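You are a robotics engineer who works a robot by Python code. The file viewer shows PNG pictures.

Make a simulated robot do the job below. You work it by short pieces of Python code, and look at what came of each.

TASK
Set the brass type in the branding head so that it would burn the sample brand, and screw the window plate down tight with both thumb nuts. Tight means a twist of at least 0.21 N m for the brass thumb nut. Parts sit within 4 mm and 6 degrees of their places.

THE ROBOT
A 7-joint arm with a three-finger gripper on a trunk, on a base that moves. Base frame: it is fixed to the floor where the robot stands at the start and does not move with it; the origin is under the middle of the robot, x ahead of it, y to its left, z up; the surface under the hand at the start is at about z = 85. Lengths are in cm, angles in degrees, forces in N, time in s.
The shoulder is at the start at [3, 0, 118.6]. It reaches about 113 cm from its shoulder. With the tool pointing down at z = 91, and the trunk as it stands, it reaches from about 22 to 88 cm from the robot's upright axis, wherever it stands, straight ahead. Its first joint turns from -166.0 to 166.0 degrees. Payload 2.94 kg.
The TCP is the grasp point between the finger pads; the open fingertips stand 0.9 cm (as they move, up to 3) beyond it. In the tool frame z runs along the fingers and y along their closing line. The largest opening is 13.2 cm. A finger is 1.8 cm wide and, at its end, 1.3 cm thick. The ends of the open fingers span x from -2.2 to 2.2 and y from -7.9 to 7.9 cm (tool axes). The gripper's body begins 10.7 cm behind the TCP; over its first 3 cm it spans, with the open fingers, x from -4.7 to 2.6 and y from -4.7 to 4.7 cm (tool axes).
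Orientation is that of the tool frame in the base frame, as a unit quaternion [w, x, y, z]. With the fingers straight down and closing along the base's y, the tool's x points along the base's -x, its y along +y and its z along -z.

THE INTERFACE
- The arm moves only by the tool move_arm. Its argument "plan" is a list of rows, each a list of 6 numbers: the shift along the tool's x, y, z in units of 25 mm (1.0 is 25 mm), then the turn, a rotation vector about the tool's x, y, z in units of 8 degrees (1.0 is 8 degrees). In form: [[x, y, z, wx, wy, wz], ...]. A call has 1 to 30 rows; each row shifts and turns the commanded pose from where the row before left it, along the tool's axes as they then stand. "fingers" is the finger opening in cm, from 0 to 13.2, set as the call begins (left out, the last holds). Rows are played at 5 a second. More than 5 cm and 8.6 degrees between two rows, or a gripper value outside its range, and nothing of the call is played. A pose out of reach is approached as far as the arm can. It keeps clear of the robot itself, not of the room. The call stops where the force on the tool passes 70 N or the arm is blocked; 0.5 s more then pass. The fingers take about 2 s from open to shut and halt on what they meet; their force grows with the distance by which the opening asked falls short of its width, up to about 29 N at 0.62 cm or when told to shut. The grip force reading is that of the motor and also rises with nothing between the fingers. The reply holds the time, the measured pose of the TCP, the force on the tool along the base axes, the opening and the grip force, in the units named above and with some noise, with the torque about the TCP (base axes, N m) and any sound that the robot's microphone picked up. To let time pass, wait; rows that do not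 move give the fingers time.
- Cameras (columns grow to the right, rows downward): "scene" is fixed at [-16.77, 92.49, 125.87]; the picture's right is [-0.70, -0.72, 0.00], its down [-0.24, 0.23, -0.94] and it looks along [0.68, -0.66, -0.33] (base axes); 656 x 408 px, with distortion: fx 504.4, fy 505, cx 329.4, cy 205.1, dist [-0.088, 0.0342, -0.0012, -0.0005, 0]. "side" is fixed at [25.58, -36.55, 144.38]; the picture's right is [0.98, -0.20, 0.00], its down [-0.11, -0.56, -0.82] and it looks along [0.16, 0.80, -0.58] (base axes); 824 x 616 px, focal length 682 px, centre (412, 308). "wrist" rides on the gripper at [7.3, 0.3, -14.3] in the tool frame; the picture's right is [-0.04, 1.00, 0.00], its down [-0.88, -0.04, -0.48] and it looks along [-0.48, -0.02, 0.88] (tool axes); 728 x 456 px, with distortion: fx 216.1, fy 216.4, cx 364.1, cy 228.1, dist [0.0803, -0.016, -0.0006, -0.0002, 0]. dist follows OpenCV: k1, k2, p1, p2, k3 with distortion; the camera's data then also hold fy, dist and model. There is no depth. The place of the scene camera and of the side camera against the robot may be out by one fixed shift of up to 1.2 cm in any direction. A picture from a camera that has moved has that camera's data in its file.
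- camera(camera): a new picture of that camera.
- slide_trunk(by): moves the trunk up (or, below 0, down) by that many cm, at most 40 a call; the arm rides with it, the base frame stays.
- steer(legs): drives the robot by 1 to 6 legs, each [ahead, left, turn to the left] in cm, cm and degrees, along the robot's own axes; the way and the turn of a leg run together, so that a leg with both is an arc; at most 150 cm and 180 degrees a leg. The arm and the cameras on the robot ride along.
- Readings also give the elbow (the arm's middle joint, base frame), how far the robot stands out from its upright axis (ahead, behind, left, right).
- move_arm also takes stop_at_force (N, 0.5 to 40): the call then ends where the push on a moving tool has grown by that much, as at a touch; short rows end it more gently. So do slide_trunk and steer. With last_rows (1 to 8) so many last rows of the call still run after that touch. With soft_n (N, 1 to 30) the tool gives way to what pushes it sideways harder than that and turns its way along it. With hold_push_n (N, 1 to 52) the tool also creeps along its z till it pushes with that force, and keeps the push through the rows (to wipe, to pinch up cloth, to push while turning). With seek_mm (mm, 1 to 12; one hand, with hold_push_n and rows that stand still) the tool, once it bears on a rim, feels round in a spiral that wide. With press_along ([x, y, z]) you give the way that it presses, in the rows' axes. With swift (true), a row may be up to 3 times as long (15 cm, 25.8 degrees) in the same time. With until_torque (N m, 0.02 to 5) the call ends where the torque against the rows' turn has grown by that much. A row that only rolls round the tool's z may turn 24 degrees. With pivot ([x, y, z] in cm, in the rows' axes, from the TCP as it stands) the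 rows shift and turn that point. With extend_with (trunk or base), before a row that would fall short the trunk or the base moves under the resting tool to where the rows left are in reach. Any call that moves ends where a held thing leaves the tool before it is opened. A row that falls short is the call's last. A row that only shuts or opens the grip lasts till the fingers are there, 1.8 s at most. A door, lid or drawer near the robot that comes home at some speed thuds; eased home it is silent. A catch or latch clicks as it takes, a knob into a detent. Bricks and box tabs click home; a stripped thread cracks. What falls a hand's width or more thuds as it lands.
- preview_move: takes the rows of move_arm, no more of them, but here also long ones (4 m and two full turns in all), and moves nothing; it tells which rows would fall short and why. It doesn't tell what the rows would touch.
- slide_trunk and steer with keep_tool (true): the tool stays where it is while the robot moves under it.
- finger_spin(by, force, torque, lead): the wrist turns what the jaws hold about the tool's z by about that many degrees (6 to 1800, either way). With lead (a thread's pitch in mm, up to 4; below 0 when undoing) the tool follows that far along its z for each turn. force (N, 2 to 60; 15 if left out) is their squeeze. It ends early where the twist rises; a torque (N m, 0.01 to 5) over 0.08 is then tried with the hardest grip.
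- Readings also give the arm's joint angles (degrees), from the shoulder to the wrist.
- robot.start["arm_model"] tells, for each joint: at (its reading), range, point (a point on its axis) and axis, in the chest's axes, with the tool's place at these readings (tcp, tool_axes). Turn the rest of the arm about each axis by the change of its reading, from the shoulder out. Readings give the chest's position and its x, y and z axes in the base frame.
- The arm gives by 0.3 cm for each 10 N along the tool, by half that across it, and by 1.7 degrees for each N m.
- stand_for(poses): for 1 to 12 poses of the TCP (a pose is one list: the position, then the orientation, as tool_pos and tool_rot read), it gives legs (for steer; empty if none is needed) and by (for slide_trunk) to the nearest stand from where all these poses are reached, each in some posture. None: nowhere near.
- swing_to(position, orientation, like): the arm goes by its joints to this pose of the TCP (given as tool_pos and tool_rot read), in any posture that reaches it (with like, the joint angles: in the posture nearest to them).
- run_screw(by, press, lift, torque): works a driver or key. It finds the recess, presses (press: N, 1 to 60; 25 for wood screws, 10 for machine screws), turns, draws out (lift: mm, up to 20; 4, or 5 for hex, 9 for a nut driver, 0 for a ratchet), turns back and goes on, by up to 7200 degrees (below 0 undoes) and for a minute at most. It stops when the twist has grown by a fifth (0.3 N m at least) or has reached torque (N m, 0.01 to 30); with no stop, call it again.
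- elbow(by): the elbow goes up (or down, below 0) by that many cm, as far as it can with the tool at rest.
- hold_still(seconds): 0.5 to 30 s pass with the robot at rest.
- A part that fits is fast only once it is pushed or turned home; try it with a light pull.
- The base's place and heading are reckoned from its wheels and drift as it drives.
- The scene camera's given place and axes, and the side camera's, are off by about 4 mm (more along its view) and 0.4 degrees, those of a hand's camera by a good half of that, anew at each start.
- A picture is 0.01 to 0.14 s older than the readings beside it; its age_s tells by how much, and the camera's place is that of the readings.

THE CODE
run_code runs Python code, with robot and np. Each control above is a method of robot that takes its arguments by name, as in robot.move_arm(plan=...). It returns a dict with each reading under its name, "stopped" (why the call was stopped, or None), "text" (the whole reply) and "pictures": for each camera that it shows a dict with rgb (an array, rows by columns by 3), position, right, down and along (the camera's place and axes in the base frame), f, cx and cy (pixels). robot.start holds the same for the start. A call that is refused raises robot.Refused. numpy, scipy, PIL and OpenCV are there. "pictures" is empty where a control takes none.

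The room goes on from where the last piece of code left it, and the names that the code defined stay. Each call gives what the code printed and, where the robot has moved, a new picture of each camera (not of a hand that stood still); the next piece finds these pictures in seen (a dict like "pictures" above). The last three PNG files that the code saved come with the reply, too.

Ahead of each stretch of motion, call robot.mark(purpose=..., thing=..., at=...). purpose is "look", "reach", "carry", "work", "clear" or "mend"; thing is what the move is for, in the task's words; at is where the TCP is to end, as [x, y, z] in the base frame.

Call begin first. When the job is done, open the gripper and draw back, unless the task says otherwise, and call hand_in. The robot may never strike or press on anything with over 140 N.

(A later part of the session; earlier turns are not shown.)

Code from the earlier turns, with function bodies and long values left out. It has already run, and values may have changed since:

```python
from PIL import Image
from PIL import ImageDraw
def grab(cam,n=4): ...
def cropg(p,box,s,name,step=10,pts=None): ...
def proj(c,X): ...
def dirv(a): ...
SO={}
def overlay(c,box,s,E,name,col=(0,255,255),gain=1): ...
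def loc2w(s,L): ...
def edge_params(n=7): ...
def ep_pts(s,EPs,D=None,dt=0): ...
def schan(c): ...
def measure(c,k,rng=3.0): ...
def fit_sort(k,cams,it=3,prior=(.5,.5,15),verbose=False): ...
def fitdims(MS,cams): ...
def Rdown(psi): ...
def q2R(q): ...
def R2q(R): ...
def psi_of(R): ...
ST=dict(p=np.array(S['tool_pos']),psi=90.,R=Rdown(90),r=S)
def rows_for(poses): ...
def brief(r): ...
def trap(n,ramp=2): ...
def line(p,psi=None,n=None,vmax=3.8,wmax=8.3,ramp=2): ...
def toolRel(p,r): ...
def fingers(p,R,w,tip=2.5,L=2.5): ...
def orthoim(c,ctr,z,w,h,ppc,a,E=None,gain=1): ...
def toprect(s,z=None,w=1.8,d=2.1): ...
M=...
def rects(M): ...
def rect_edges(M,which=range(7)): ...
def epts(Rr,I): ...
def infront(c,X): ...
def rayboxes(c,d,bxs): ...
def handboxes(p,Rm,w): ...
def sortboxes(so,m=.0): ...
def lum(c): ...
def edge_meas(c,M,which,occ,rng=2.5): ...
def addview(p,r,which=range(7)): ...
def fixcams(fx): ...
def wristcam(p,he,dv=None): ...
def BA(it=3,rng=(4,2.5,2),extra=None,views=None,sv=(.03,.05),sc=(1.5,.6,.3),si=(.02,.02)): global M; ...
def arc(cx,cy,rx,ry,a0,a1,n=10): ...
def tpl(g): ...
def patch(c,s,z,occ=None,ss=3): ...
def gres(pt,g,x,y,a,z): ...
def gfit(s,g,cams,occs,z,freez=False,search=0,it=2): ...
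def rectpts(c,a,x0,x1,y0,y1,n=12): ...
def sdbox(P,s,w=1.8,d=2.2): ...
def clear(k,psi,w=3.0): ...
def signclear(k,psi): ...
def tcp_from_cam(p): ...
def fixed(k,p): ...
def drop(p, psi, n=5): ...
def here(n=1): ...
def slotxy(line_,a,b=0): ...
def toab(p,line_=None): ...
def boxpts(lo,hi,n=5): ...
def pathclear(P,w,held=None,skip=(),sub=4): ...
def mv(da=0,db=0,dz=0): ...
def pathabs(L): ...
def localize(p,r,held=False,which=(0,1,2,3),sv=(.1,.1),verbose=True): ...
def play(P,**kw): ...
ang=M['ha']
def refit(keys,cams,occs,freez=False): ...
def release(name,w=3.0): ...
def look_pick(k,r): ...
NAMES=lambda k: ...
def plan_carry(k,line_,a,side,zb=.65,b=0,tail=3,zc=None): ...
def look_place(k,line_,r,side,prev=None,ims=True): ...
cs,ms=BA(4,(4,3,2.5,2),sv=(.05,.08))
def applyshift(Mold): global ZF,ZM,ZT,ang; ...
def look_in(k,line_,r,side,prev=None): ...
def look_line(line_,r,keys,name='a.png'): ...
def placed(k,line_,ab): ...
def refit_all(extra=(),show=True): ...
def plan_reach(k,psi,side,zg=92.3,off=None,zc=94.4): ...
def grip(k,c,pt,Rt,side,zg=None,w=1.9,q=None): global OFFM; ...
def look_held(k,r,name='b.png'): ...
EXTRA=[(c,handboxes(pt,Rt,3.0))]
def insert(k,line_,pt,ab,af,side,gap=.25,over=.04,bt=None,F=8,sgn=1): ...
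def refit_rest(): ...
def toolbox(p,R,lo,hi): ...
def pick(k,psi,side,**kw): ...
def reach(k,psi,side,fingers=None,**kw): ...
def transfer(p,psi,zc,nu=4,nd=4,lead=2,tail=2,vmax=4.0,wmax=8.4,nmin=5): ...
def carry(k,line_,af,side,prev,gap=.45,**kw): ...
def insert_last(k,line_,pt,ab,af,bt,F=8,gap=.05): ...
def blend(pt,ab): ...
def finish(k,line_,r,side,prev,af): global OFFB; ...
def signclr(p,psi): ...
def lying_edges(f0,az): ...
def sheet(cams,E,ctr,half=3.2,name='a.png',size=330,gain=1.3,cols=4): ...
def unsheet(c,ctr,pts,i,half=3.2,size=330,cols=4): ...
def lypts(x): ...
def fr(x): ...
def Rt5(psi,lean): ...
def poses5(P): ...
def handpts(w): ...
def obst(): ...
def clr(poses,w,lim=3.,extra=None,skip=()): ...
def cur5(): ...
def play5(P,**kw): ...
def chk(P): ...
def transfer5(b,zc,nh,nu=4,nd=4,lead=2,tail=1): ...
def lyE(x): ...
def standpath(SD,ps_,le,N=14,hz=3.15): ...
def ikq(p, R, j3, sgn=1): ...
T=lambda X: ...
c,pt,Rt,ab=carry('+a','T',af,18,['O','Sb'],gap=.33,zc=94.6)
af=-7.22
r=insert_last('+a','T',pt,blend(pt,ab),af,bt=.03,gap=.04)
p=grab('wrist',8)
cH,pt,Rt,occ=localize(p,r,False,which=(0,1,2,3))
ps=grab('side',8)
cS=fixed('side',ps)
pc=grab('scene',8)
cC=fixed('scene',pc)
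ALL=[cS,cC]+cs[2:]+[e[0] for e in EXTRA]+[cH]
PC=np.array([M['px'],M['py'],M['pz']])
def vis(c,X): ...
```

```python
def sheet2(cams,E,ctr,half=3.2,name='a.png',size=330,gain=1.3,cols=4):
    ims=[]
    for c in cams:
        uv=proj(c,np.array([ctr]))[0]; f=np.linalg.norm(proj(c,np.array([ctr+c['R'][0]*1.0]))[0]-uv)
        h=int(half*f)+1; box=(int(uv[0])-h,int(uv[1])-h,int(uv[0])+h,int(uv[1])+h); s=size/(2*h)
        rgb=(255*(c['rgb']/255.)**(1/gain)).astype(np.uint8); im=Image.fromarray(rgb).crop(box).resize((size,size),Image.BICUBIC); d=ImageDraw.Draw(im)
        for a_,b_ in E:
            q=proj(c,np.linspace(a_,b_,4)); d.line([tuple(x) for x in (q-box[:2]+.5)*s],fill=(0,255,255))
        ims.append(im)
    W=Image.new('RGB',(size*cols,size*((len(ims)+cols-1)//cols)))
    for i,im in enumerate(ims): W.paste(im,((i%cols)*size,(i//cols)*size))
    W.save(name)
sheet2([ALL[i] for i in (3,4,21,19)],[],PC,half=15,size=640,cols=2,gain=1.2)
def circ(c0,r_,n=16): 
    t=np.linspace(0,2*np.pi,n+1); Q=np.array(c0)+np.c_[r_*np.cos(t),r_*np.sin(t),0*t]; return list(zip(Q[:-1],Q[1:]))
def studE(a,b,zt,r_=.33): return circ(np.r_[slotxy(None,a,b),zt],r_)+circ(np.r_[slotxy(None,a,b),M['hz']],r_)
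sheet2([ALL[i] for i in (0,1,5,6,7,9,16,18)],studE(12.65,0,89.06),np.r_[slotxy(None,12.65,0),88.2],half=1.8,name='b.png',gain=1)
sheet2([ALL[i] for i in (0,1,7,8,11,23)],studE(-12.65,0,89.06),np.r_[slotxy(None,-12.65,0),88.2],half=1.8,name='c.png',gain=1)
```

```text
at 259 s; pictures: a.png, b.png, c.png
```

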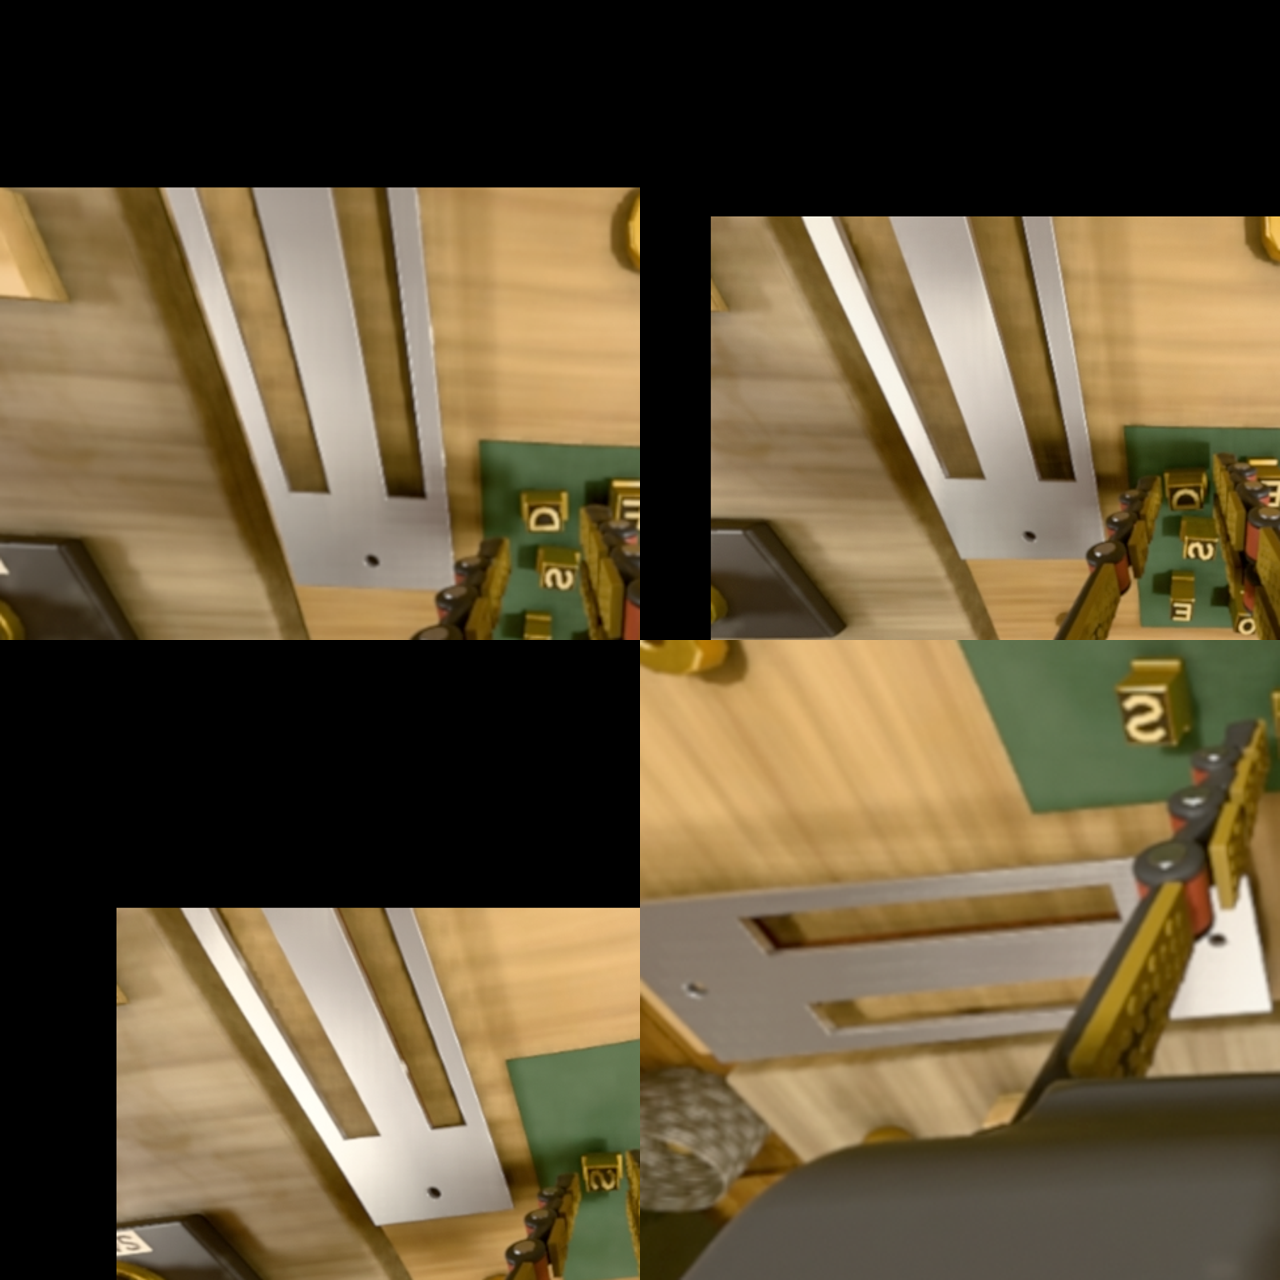

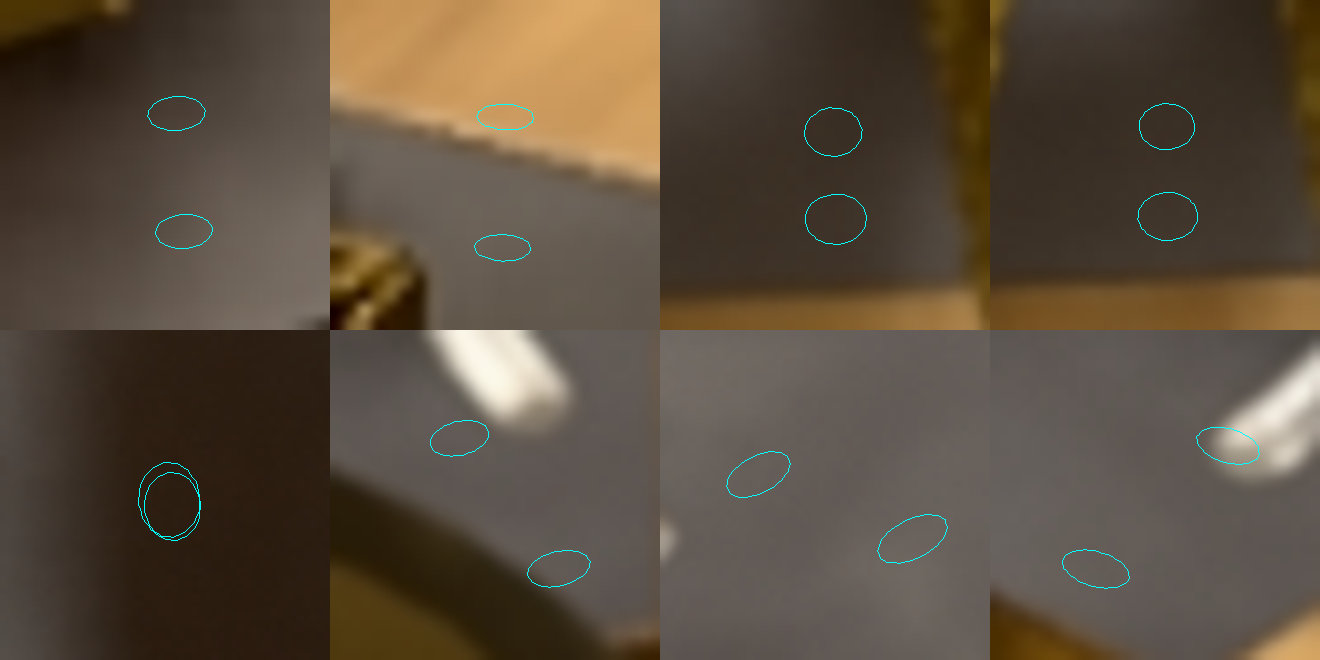

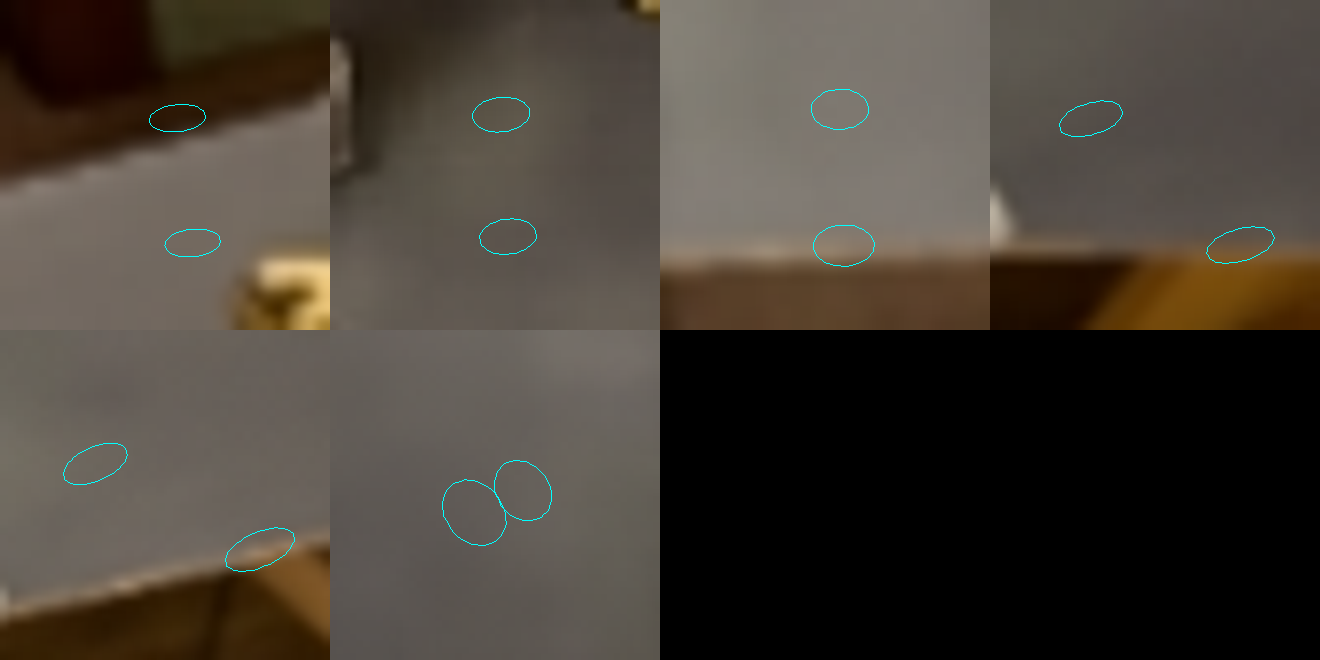

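```python
HC=np.array([M['hx'],M['hy'],0]); Aa=dirv(ang-90); Bb=dirv(ang)
def hd(a,b,z=0.): return HC+a*Aa+b*Bb+[0,0,z]
def tohd(X): return np.array([(X-HC)@Aa,(X-HC)@Bb,X[2]])
def studE(a,b,zt,r_=.33): return circ(hd(a,b,zt),r_)+circ(hd(a,b,M['hz']),r_)
for a_ in(12.65,-12.65): print([(i,int(np.linalg.norm(c['C']-hd(a_,0,89)))) for i,c in enumerate(ALL) if vis(c,hd(a_,0,89))])
sheet2([ALL[i] for i in (0,1,5,6,7,9,16,18)],studE(12.65,0,89.06),hd(12.65,0,88.2),half=1.8,name='b.png',gain=1)
sheet2([ALL[i] for i in (0,1,7,8,11,23)],studE(-12.65,0,89.06),hd(-12.65,0,88.2),half=1.8,name='c.png',gain=1)
sheet2([ALL[i] for i in (0,1,2,3,5,6,17,19,20)][:8],circ([43,24.3,86.6],1.3),np.r_[43,24.3,86.0],half=2.5,name='a.png',gain=1)
```

```text
[(0, 93), (1, 82), (2, 49), (5, 22), (6, 21), (7, 18), (9, 34), (16, 29), (18, 35), (22, 36)]
[(0, 113), (1, 63), (7, 30), (8, 39), (11, 34), (23, 17)]
at 259 s; pictures: b.png, c.png, a.png
```

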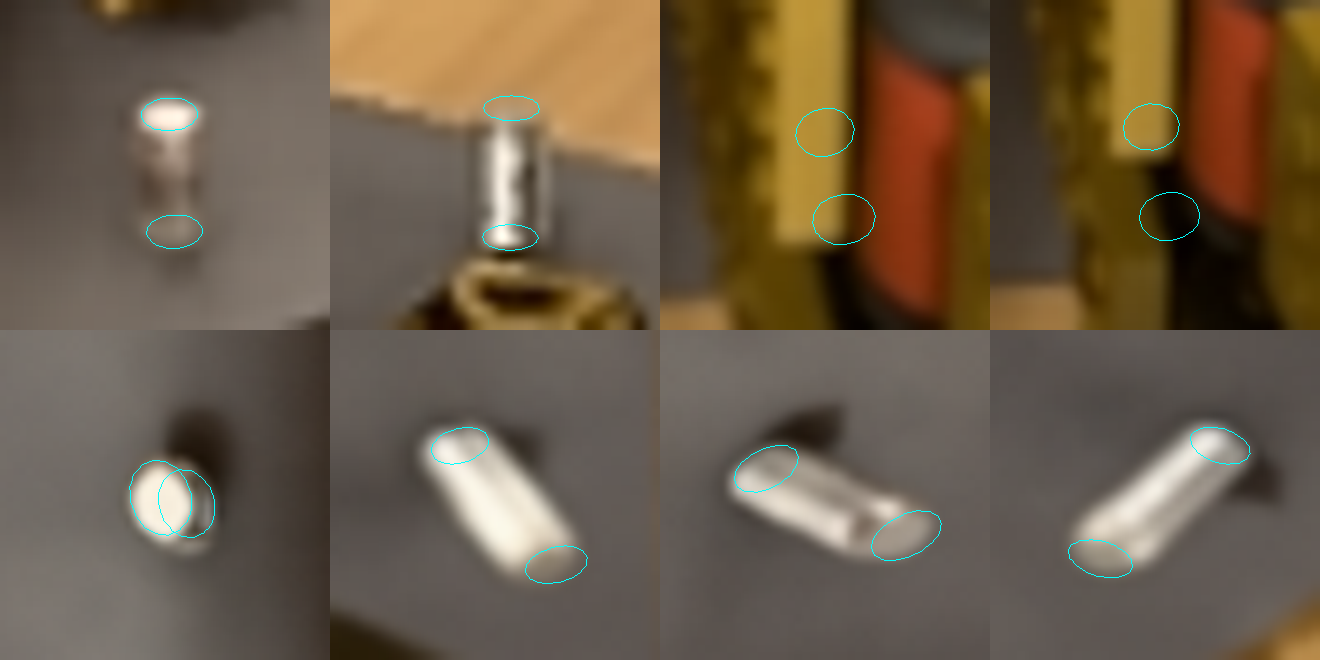

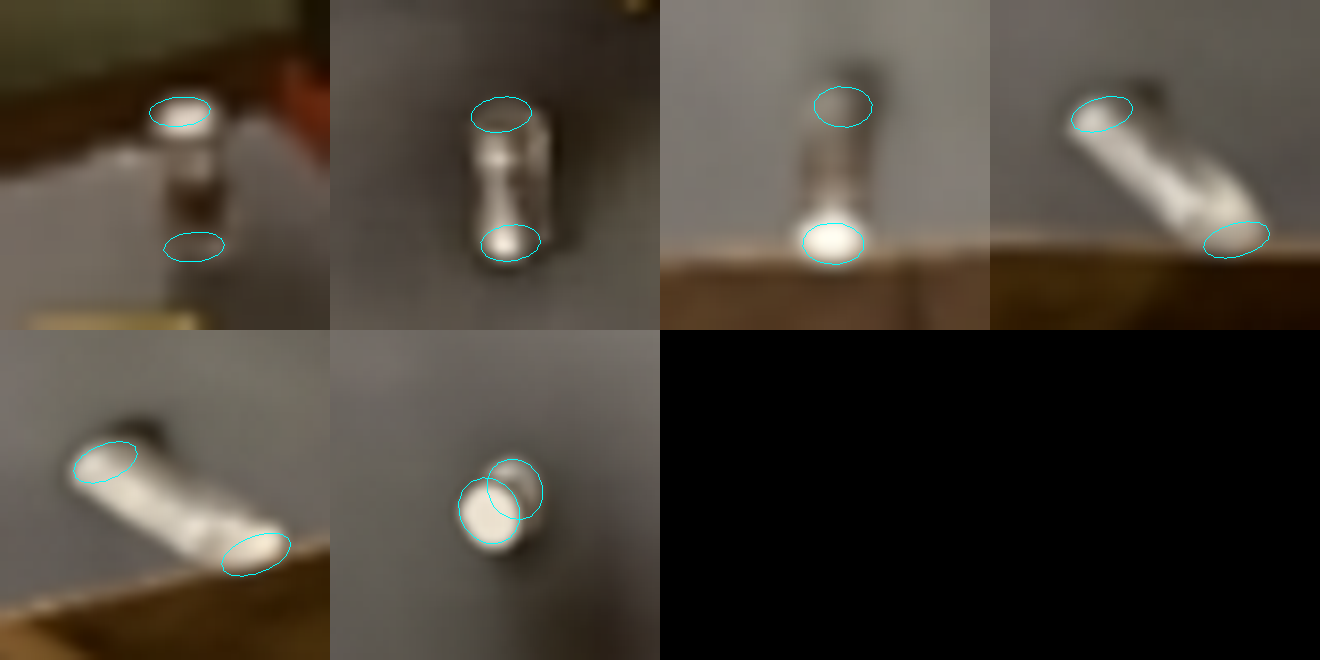

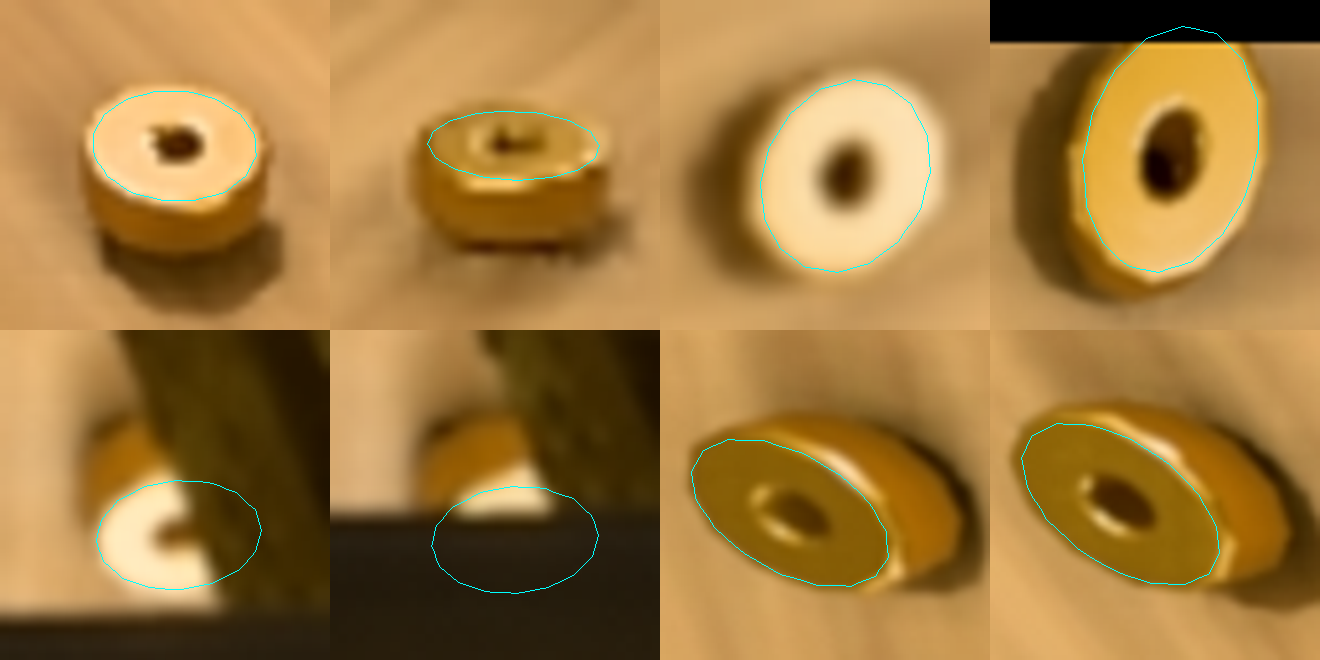

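```python
tg=np.r_[M['px'],M['py'],90.0]-np.array([-.2,-.18,0])
P=transfer(tg,M['pa'],95.0,nu=4,nd=6,lead=2,tail=1)
P[:4,2]=ST['p'][2]+np.array([.28,.68,.93,1])*(95-ST['p'][2])
print(len(P),np.round(P,1).tolist())
t=robot.preview_move(plan=rows_for([(q[:3],Rdown(q[3])) for q in P]))['text']; print(t); assert t.startswith('every row')
o=clr([(q[:3],Rdown(q[3])) for q in P[2:]],11.8,2.); print(o)
```

```text
18 [[31.9, 58.7, 92.3, 18.1], [31.9, 58.7, 93.8, 18.1], [32.3, 57.8, 94.7, 19.7], [33.6, 54.6, 95.0, 25.8], [35.2, 51.0, 95.0, 32.5], [36.7, 47.3, 95.0, 39.3], [38.3, 43.7, 95.0, 46.1], [39.8, 40.1, 95.0, 52.9], [41.3, 36.5, 95.0, 59.7], [42.9, 32.8, 95.0, 66.5], [44.4, 29.2, 95.0, 73.3], [46.0, 25.6, 95.0, 80.1], [47.5, 22.0, 94.7, 86.9], [49.0, 18.3, 93.7, 93.7], [50.6, 14.7, 92.5, 100.5], [52.0, 11.5, 91.3, 106.5], [52.3, 10.6, 90.3, 108.1], [52.3, 10.6, 90.0, 108.1]]
every row is in reach
{('fing', 'mat'): (1.89, 15)}
at 259 s; pictures: scene, wrist, side
```

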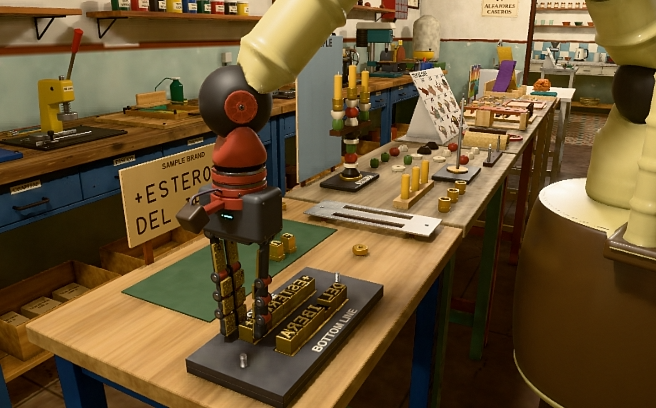

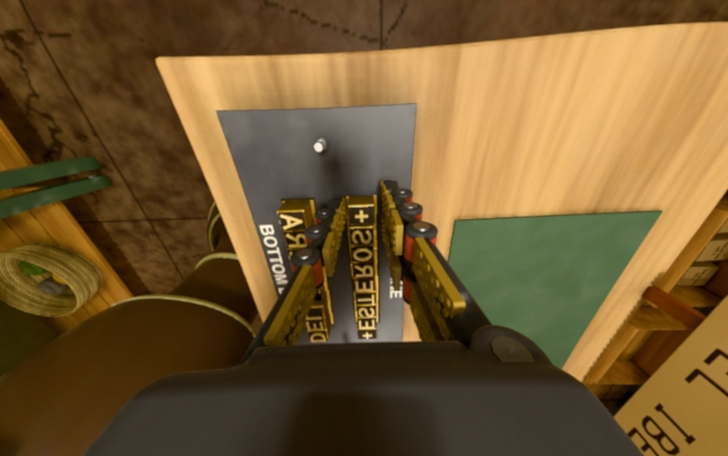

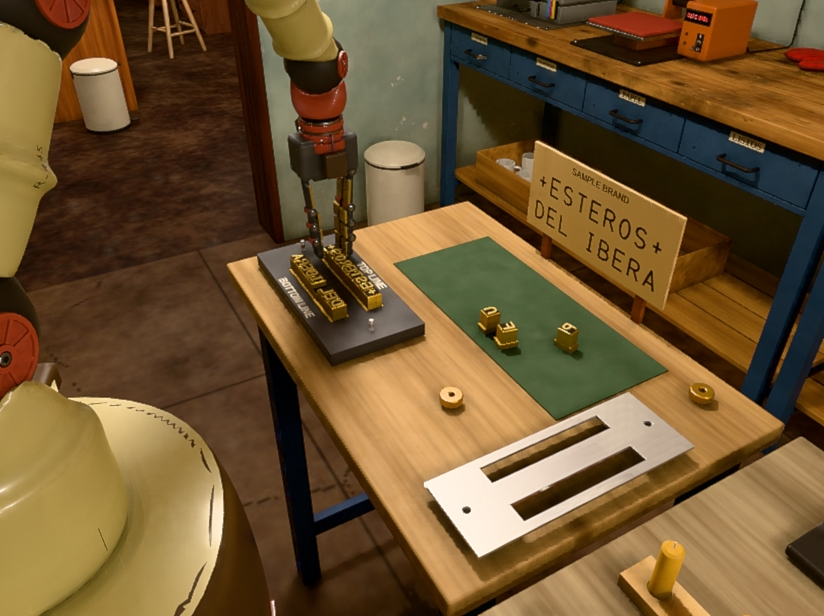

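```python
robot.mark(purpose='reach',thing='window plate',at=[float(M['px']),float(M['py']),88.6])
r=play(P,fingers=11.6)
p=grab('wrist',4); c,pt,Rt,occ=localize(p,r,which=(0,4,5,6)); cP1=c
print(Rt.T@(PC-pt),psi_of(Rt))
overlay(c,(230,60,500,350),4,rect_edges(M,[4,5,6])+fingers(pt,Rt,r['gripper_width'],1.7),'a.png')
ps=grab('side',6); cS1=fixed('side',ps); overlay(cS1,(480,380,640,530),7,fingers(pt,Rt,r['gripper_width'],1.7),'b.png')
pc=grab('scene',6); cC1=fixed('scene',pc); overlay(cC1,(335,175,415,235),14,fingers(pt,Rt,r['gripper_width'],1.7),'c.png')
```

```text
t 263.3 pos [52.1  10.54 89.86] err [-0.223 -0.089 -0.14 ] rot err [-0.077 -0.244 -0.073] F [0.1, -0.4, 0.6] T [0.01, 0.01, 0.01] w 11.6 0.0 J7 -6.2 stop None
loc n 138 dv [ 0.168  0.064 -0.011 -0.102  0.004  0.027] tcp [52.196 10.496 89.834] -cam [ 0.166  0.042 -0.015] -read [ 0.096 -0.044 -0.026] -cmd [-0.127 -0.133 -0.166]
[ 0.089 -0.012  2.705] 108.04962254806507
at 263 s; pictures: scene, wrist, side, a.png, b.png, c.png
```

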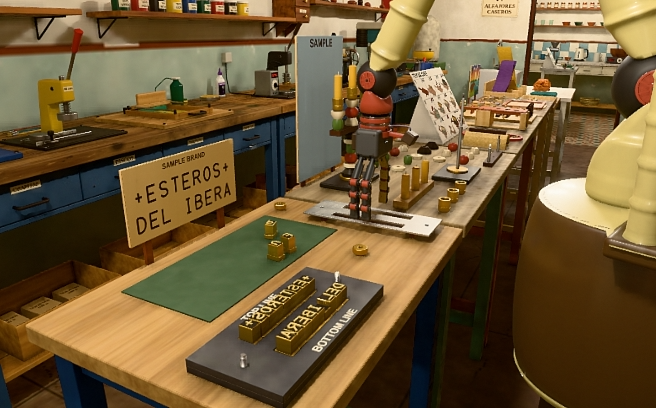

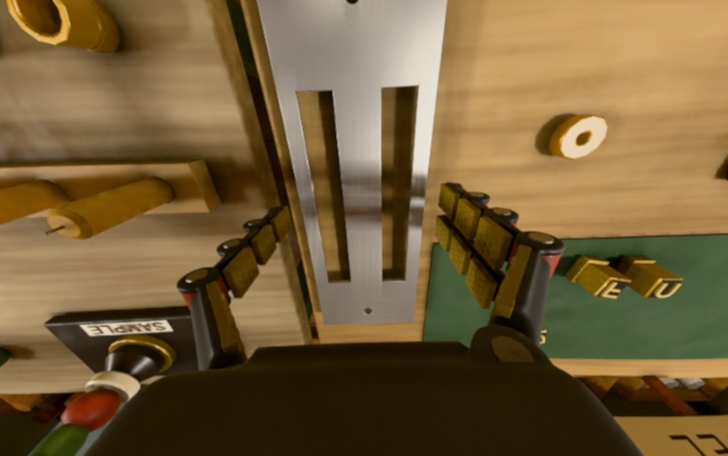

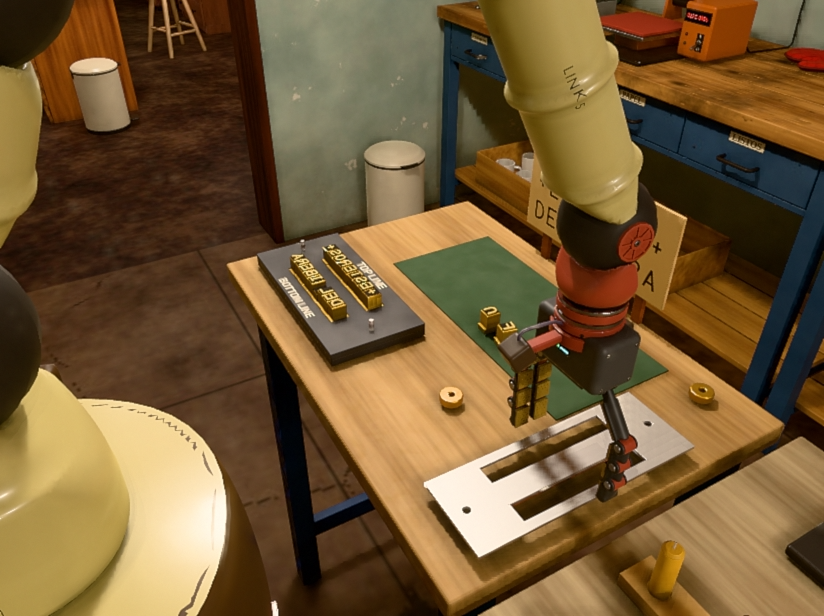

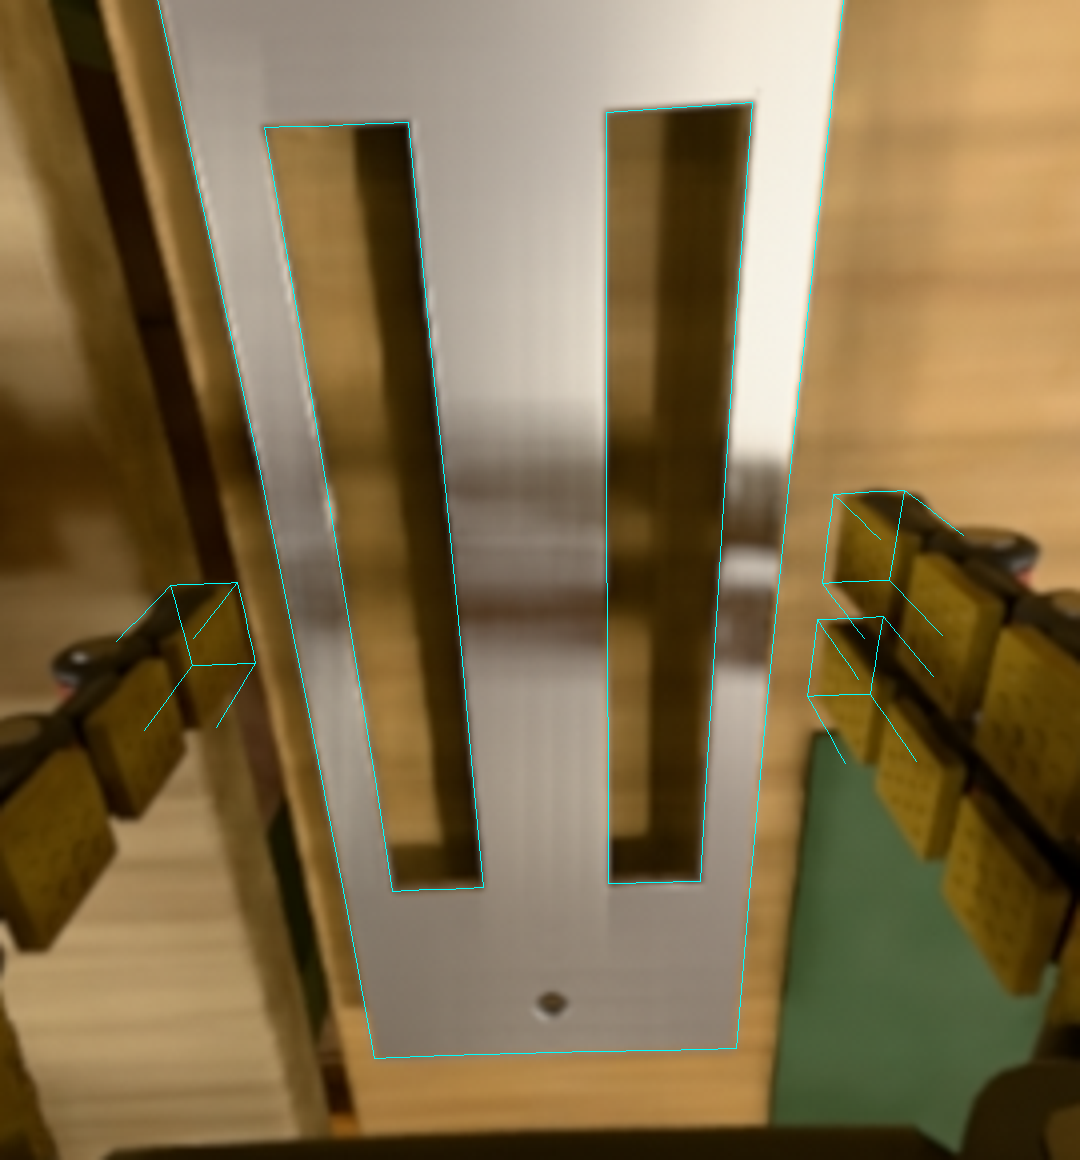

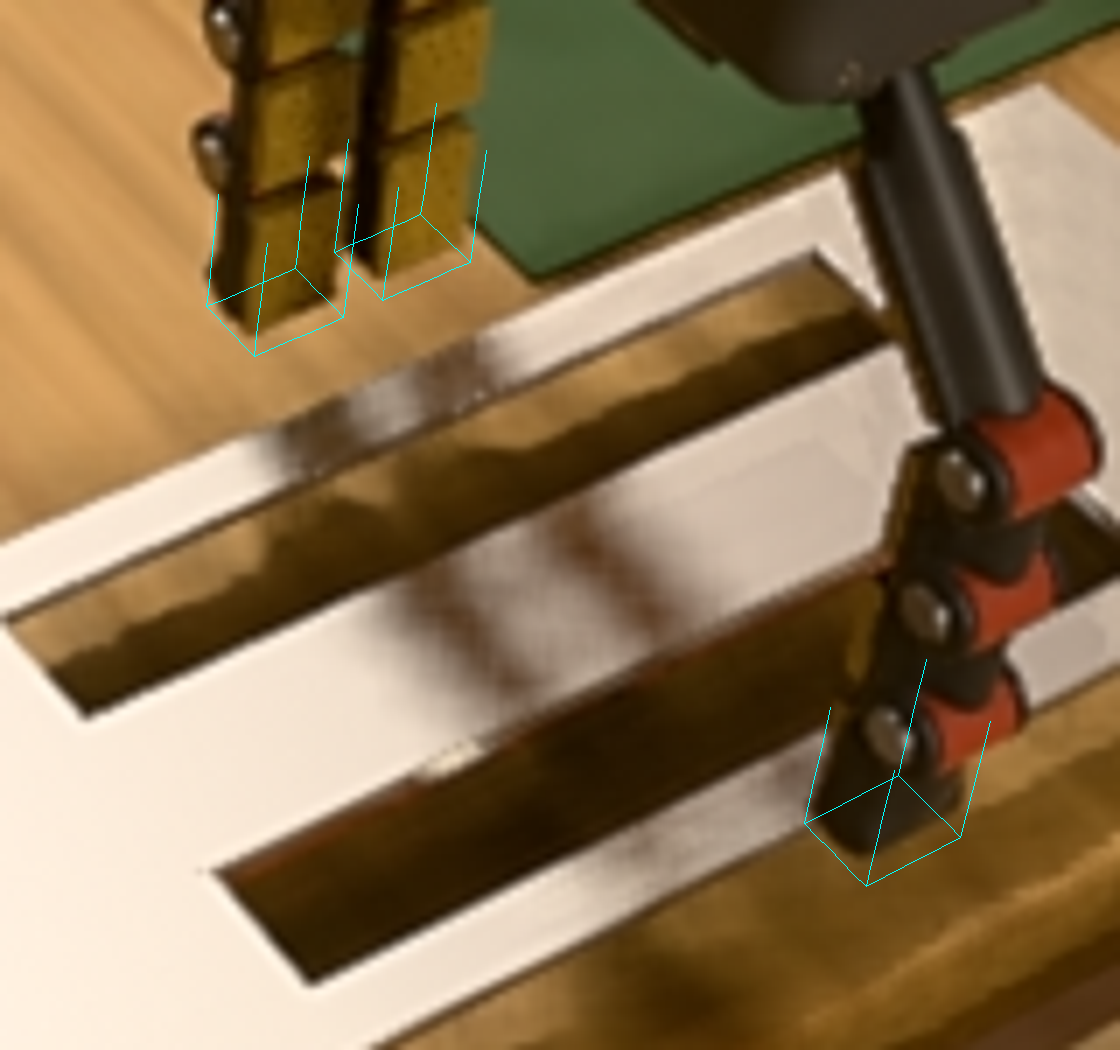

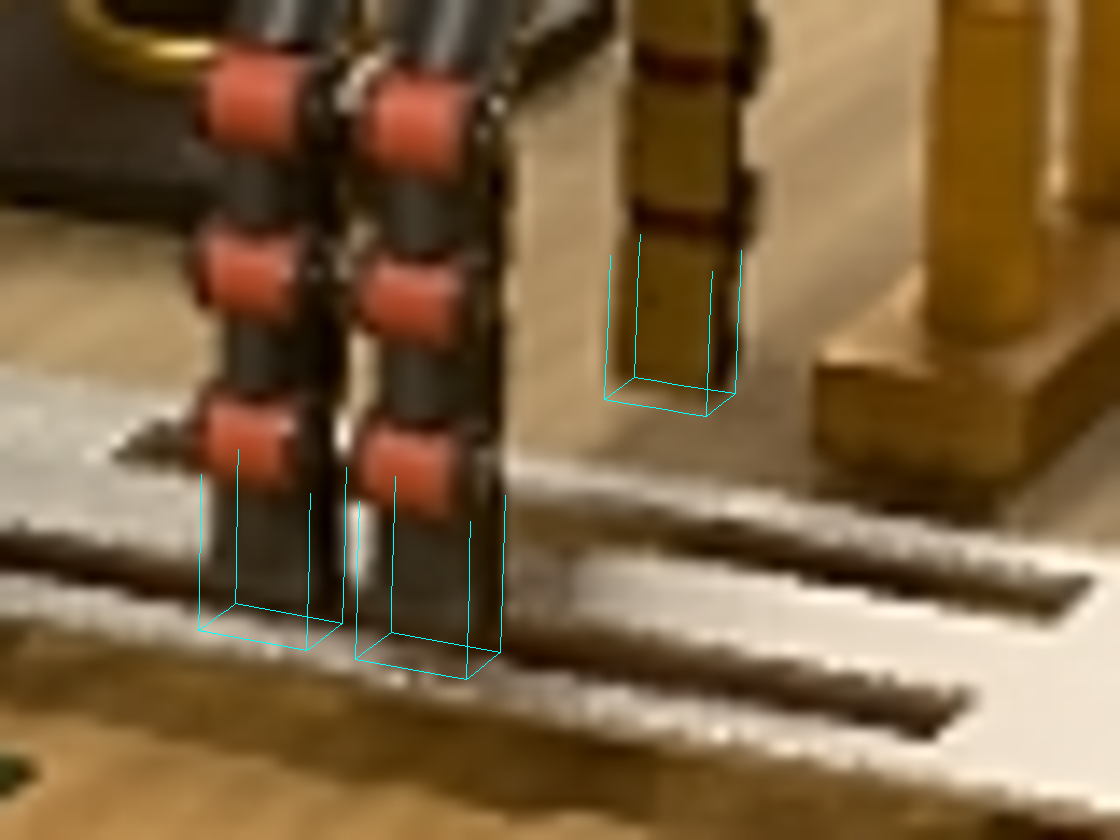

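```python
a=np.r_[ST['p'],ST['psi']]; P=np.tile(a,(4,1)); P[:,2]+=np.array([.15,.5,.87,1])*(-1.78)
play(P); r=play(here(),fingers=9.7)
p=grab('wrist',4); c,pt,Rt,occ=localize(p,r,which=(0,4,5,6)); cP2=c
print(Rt.T@(PC-pt),psi_of(Rt))
overlay(c,(230,60,500,350),4,rect_edges(M,[4,5,6])+fingers(pt,Rt,r['gripper_width'],1.7),'a.png')
ps=grab('side',6); cS1=fixed('side',ps); overlay(cS1,(480,380,640,530),7,fingers(pt,Rt,r['gripper_width'],1.7)+rect_edges(M,[4]),'b.png')
pc=grab('scene',6); cC1=fixed('scene',pc); overlay(cC1,(335,175,415,235),14,fingers(pt,Rt,r['gripper_width'],1.7)+rect_edges(M,[4]),'c.png')
```

```text
t 264.5 pos [52.15 10.46 88.14] err [-0.173 -0.169 -0.08 ] rot err [ 0.036 -0.226 -0.186] F [-0.7, 0.1, -0.7] T [0.0, 0.02, -0.01] w 11.6 0.0 J7 -6.0 stop None
t 266.1 pos [52.04 10.6  88.06] err [-0.283 -0.029 -0.16 ] rot err [-0.077 -0.244 -0.186] F [-0.3, 0.9, -0.5] T [0.08, 0.16, 0.09] w 10.36 28.1 J7 -5.6 stop None
loc n 130 dv [ 0.17  -0.041  0.032 -0.172  0.01  -0.019] tcp [52.269 10.488 88.095] -cam [ 0.168 -0.086  0.025] -read [ 0.229 -0.112  0.035] -cmd [-0.054 -0.141 -0.125]
[0.151 0.016 0.965] 108.0151490577981
at 266 s; pictures: scene, wrist, side, a.png, b.png, c.png
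```

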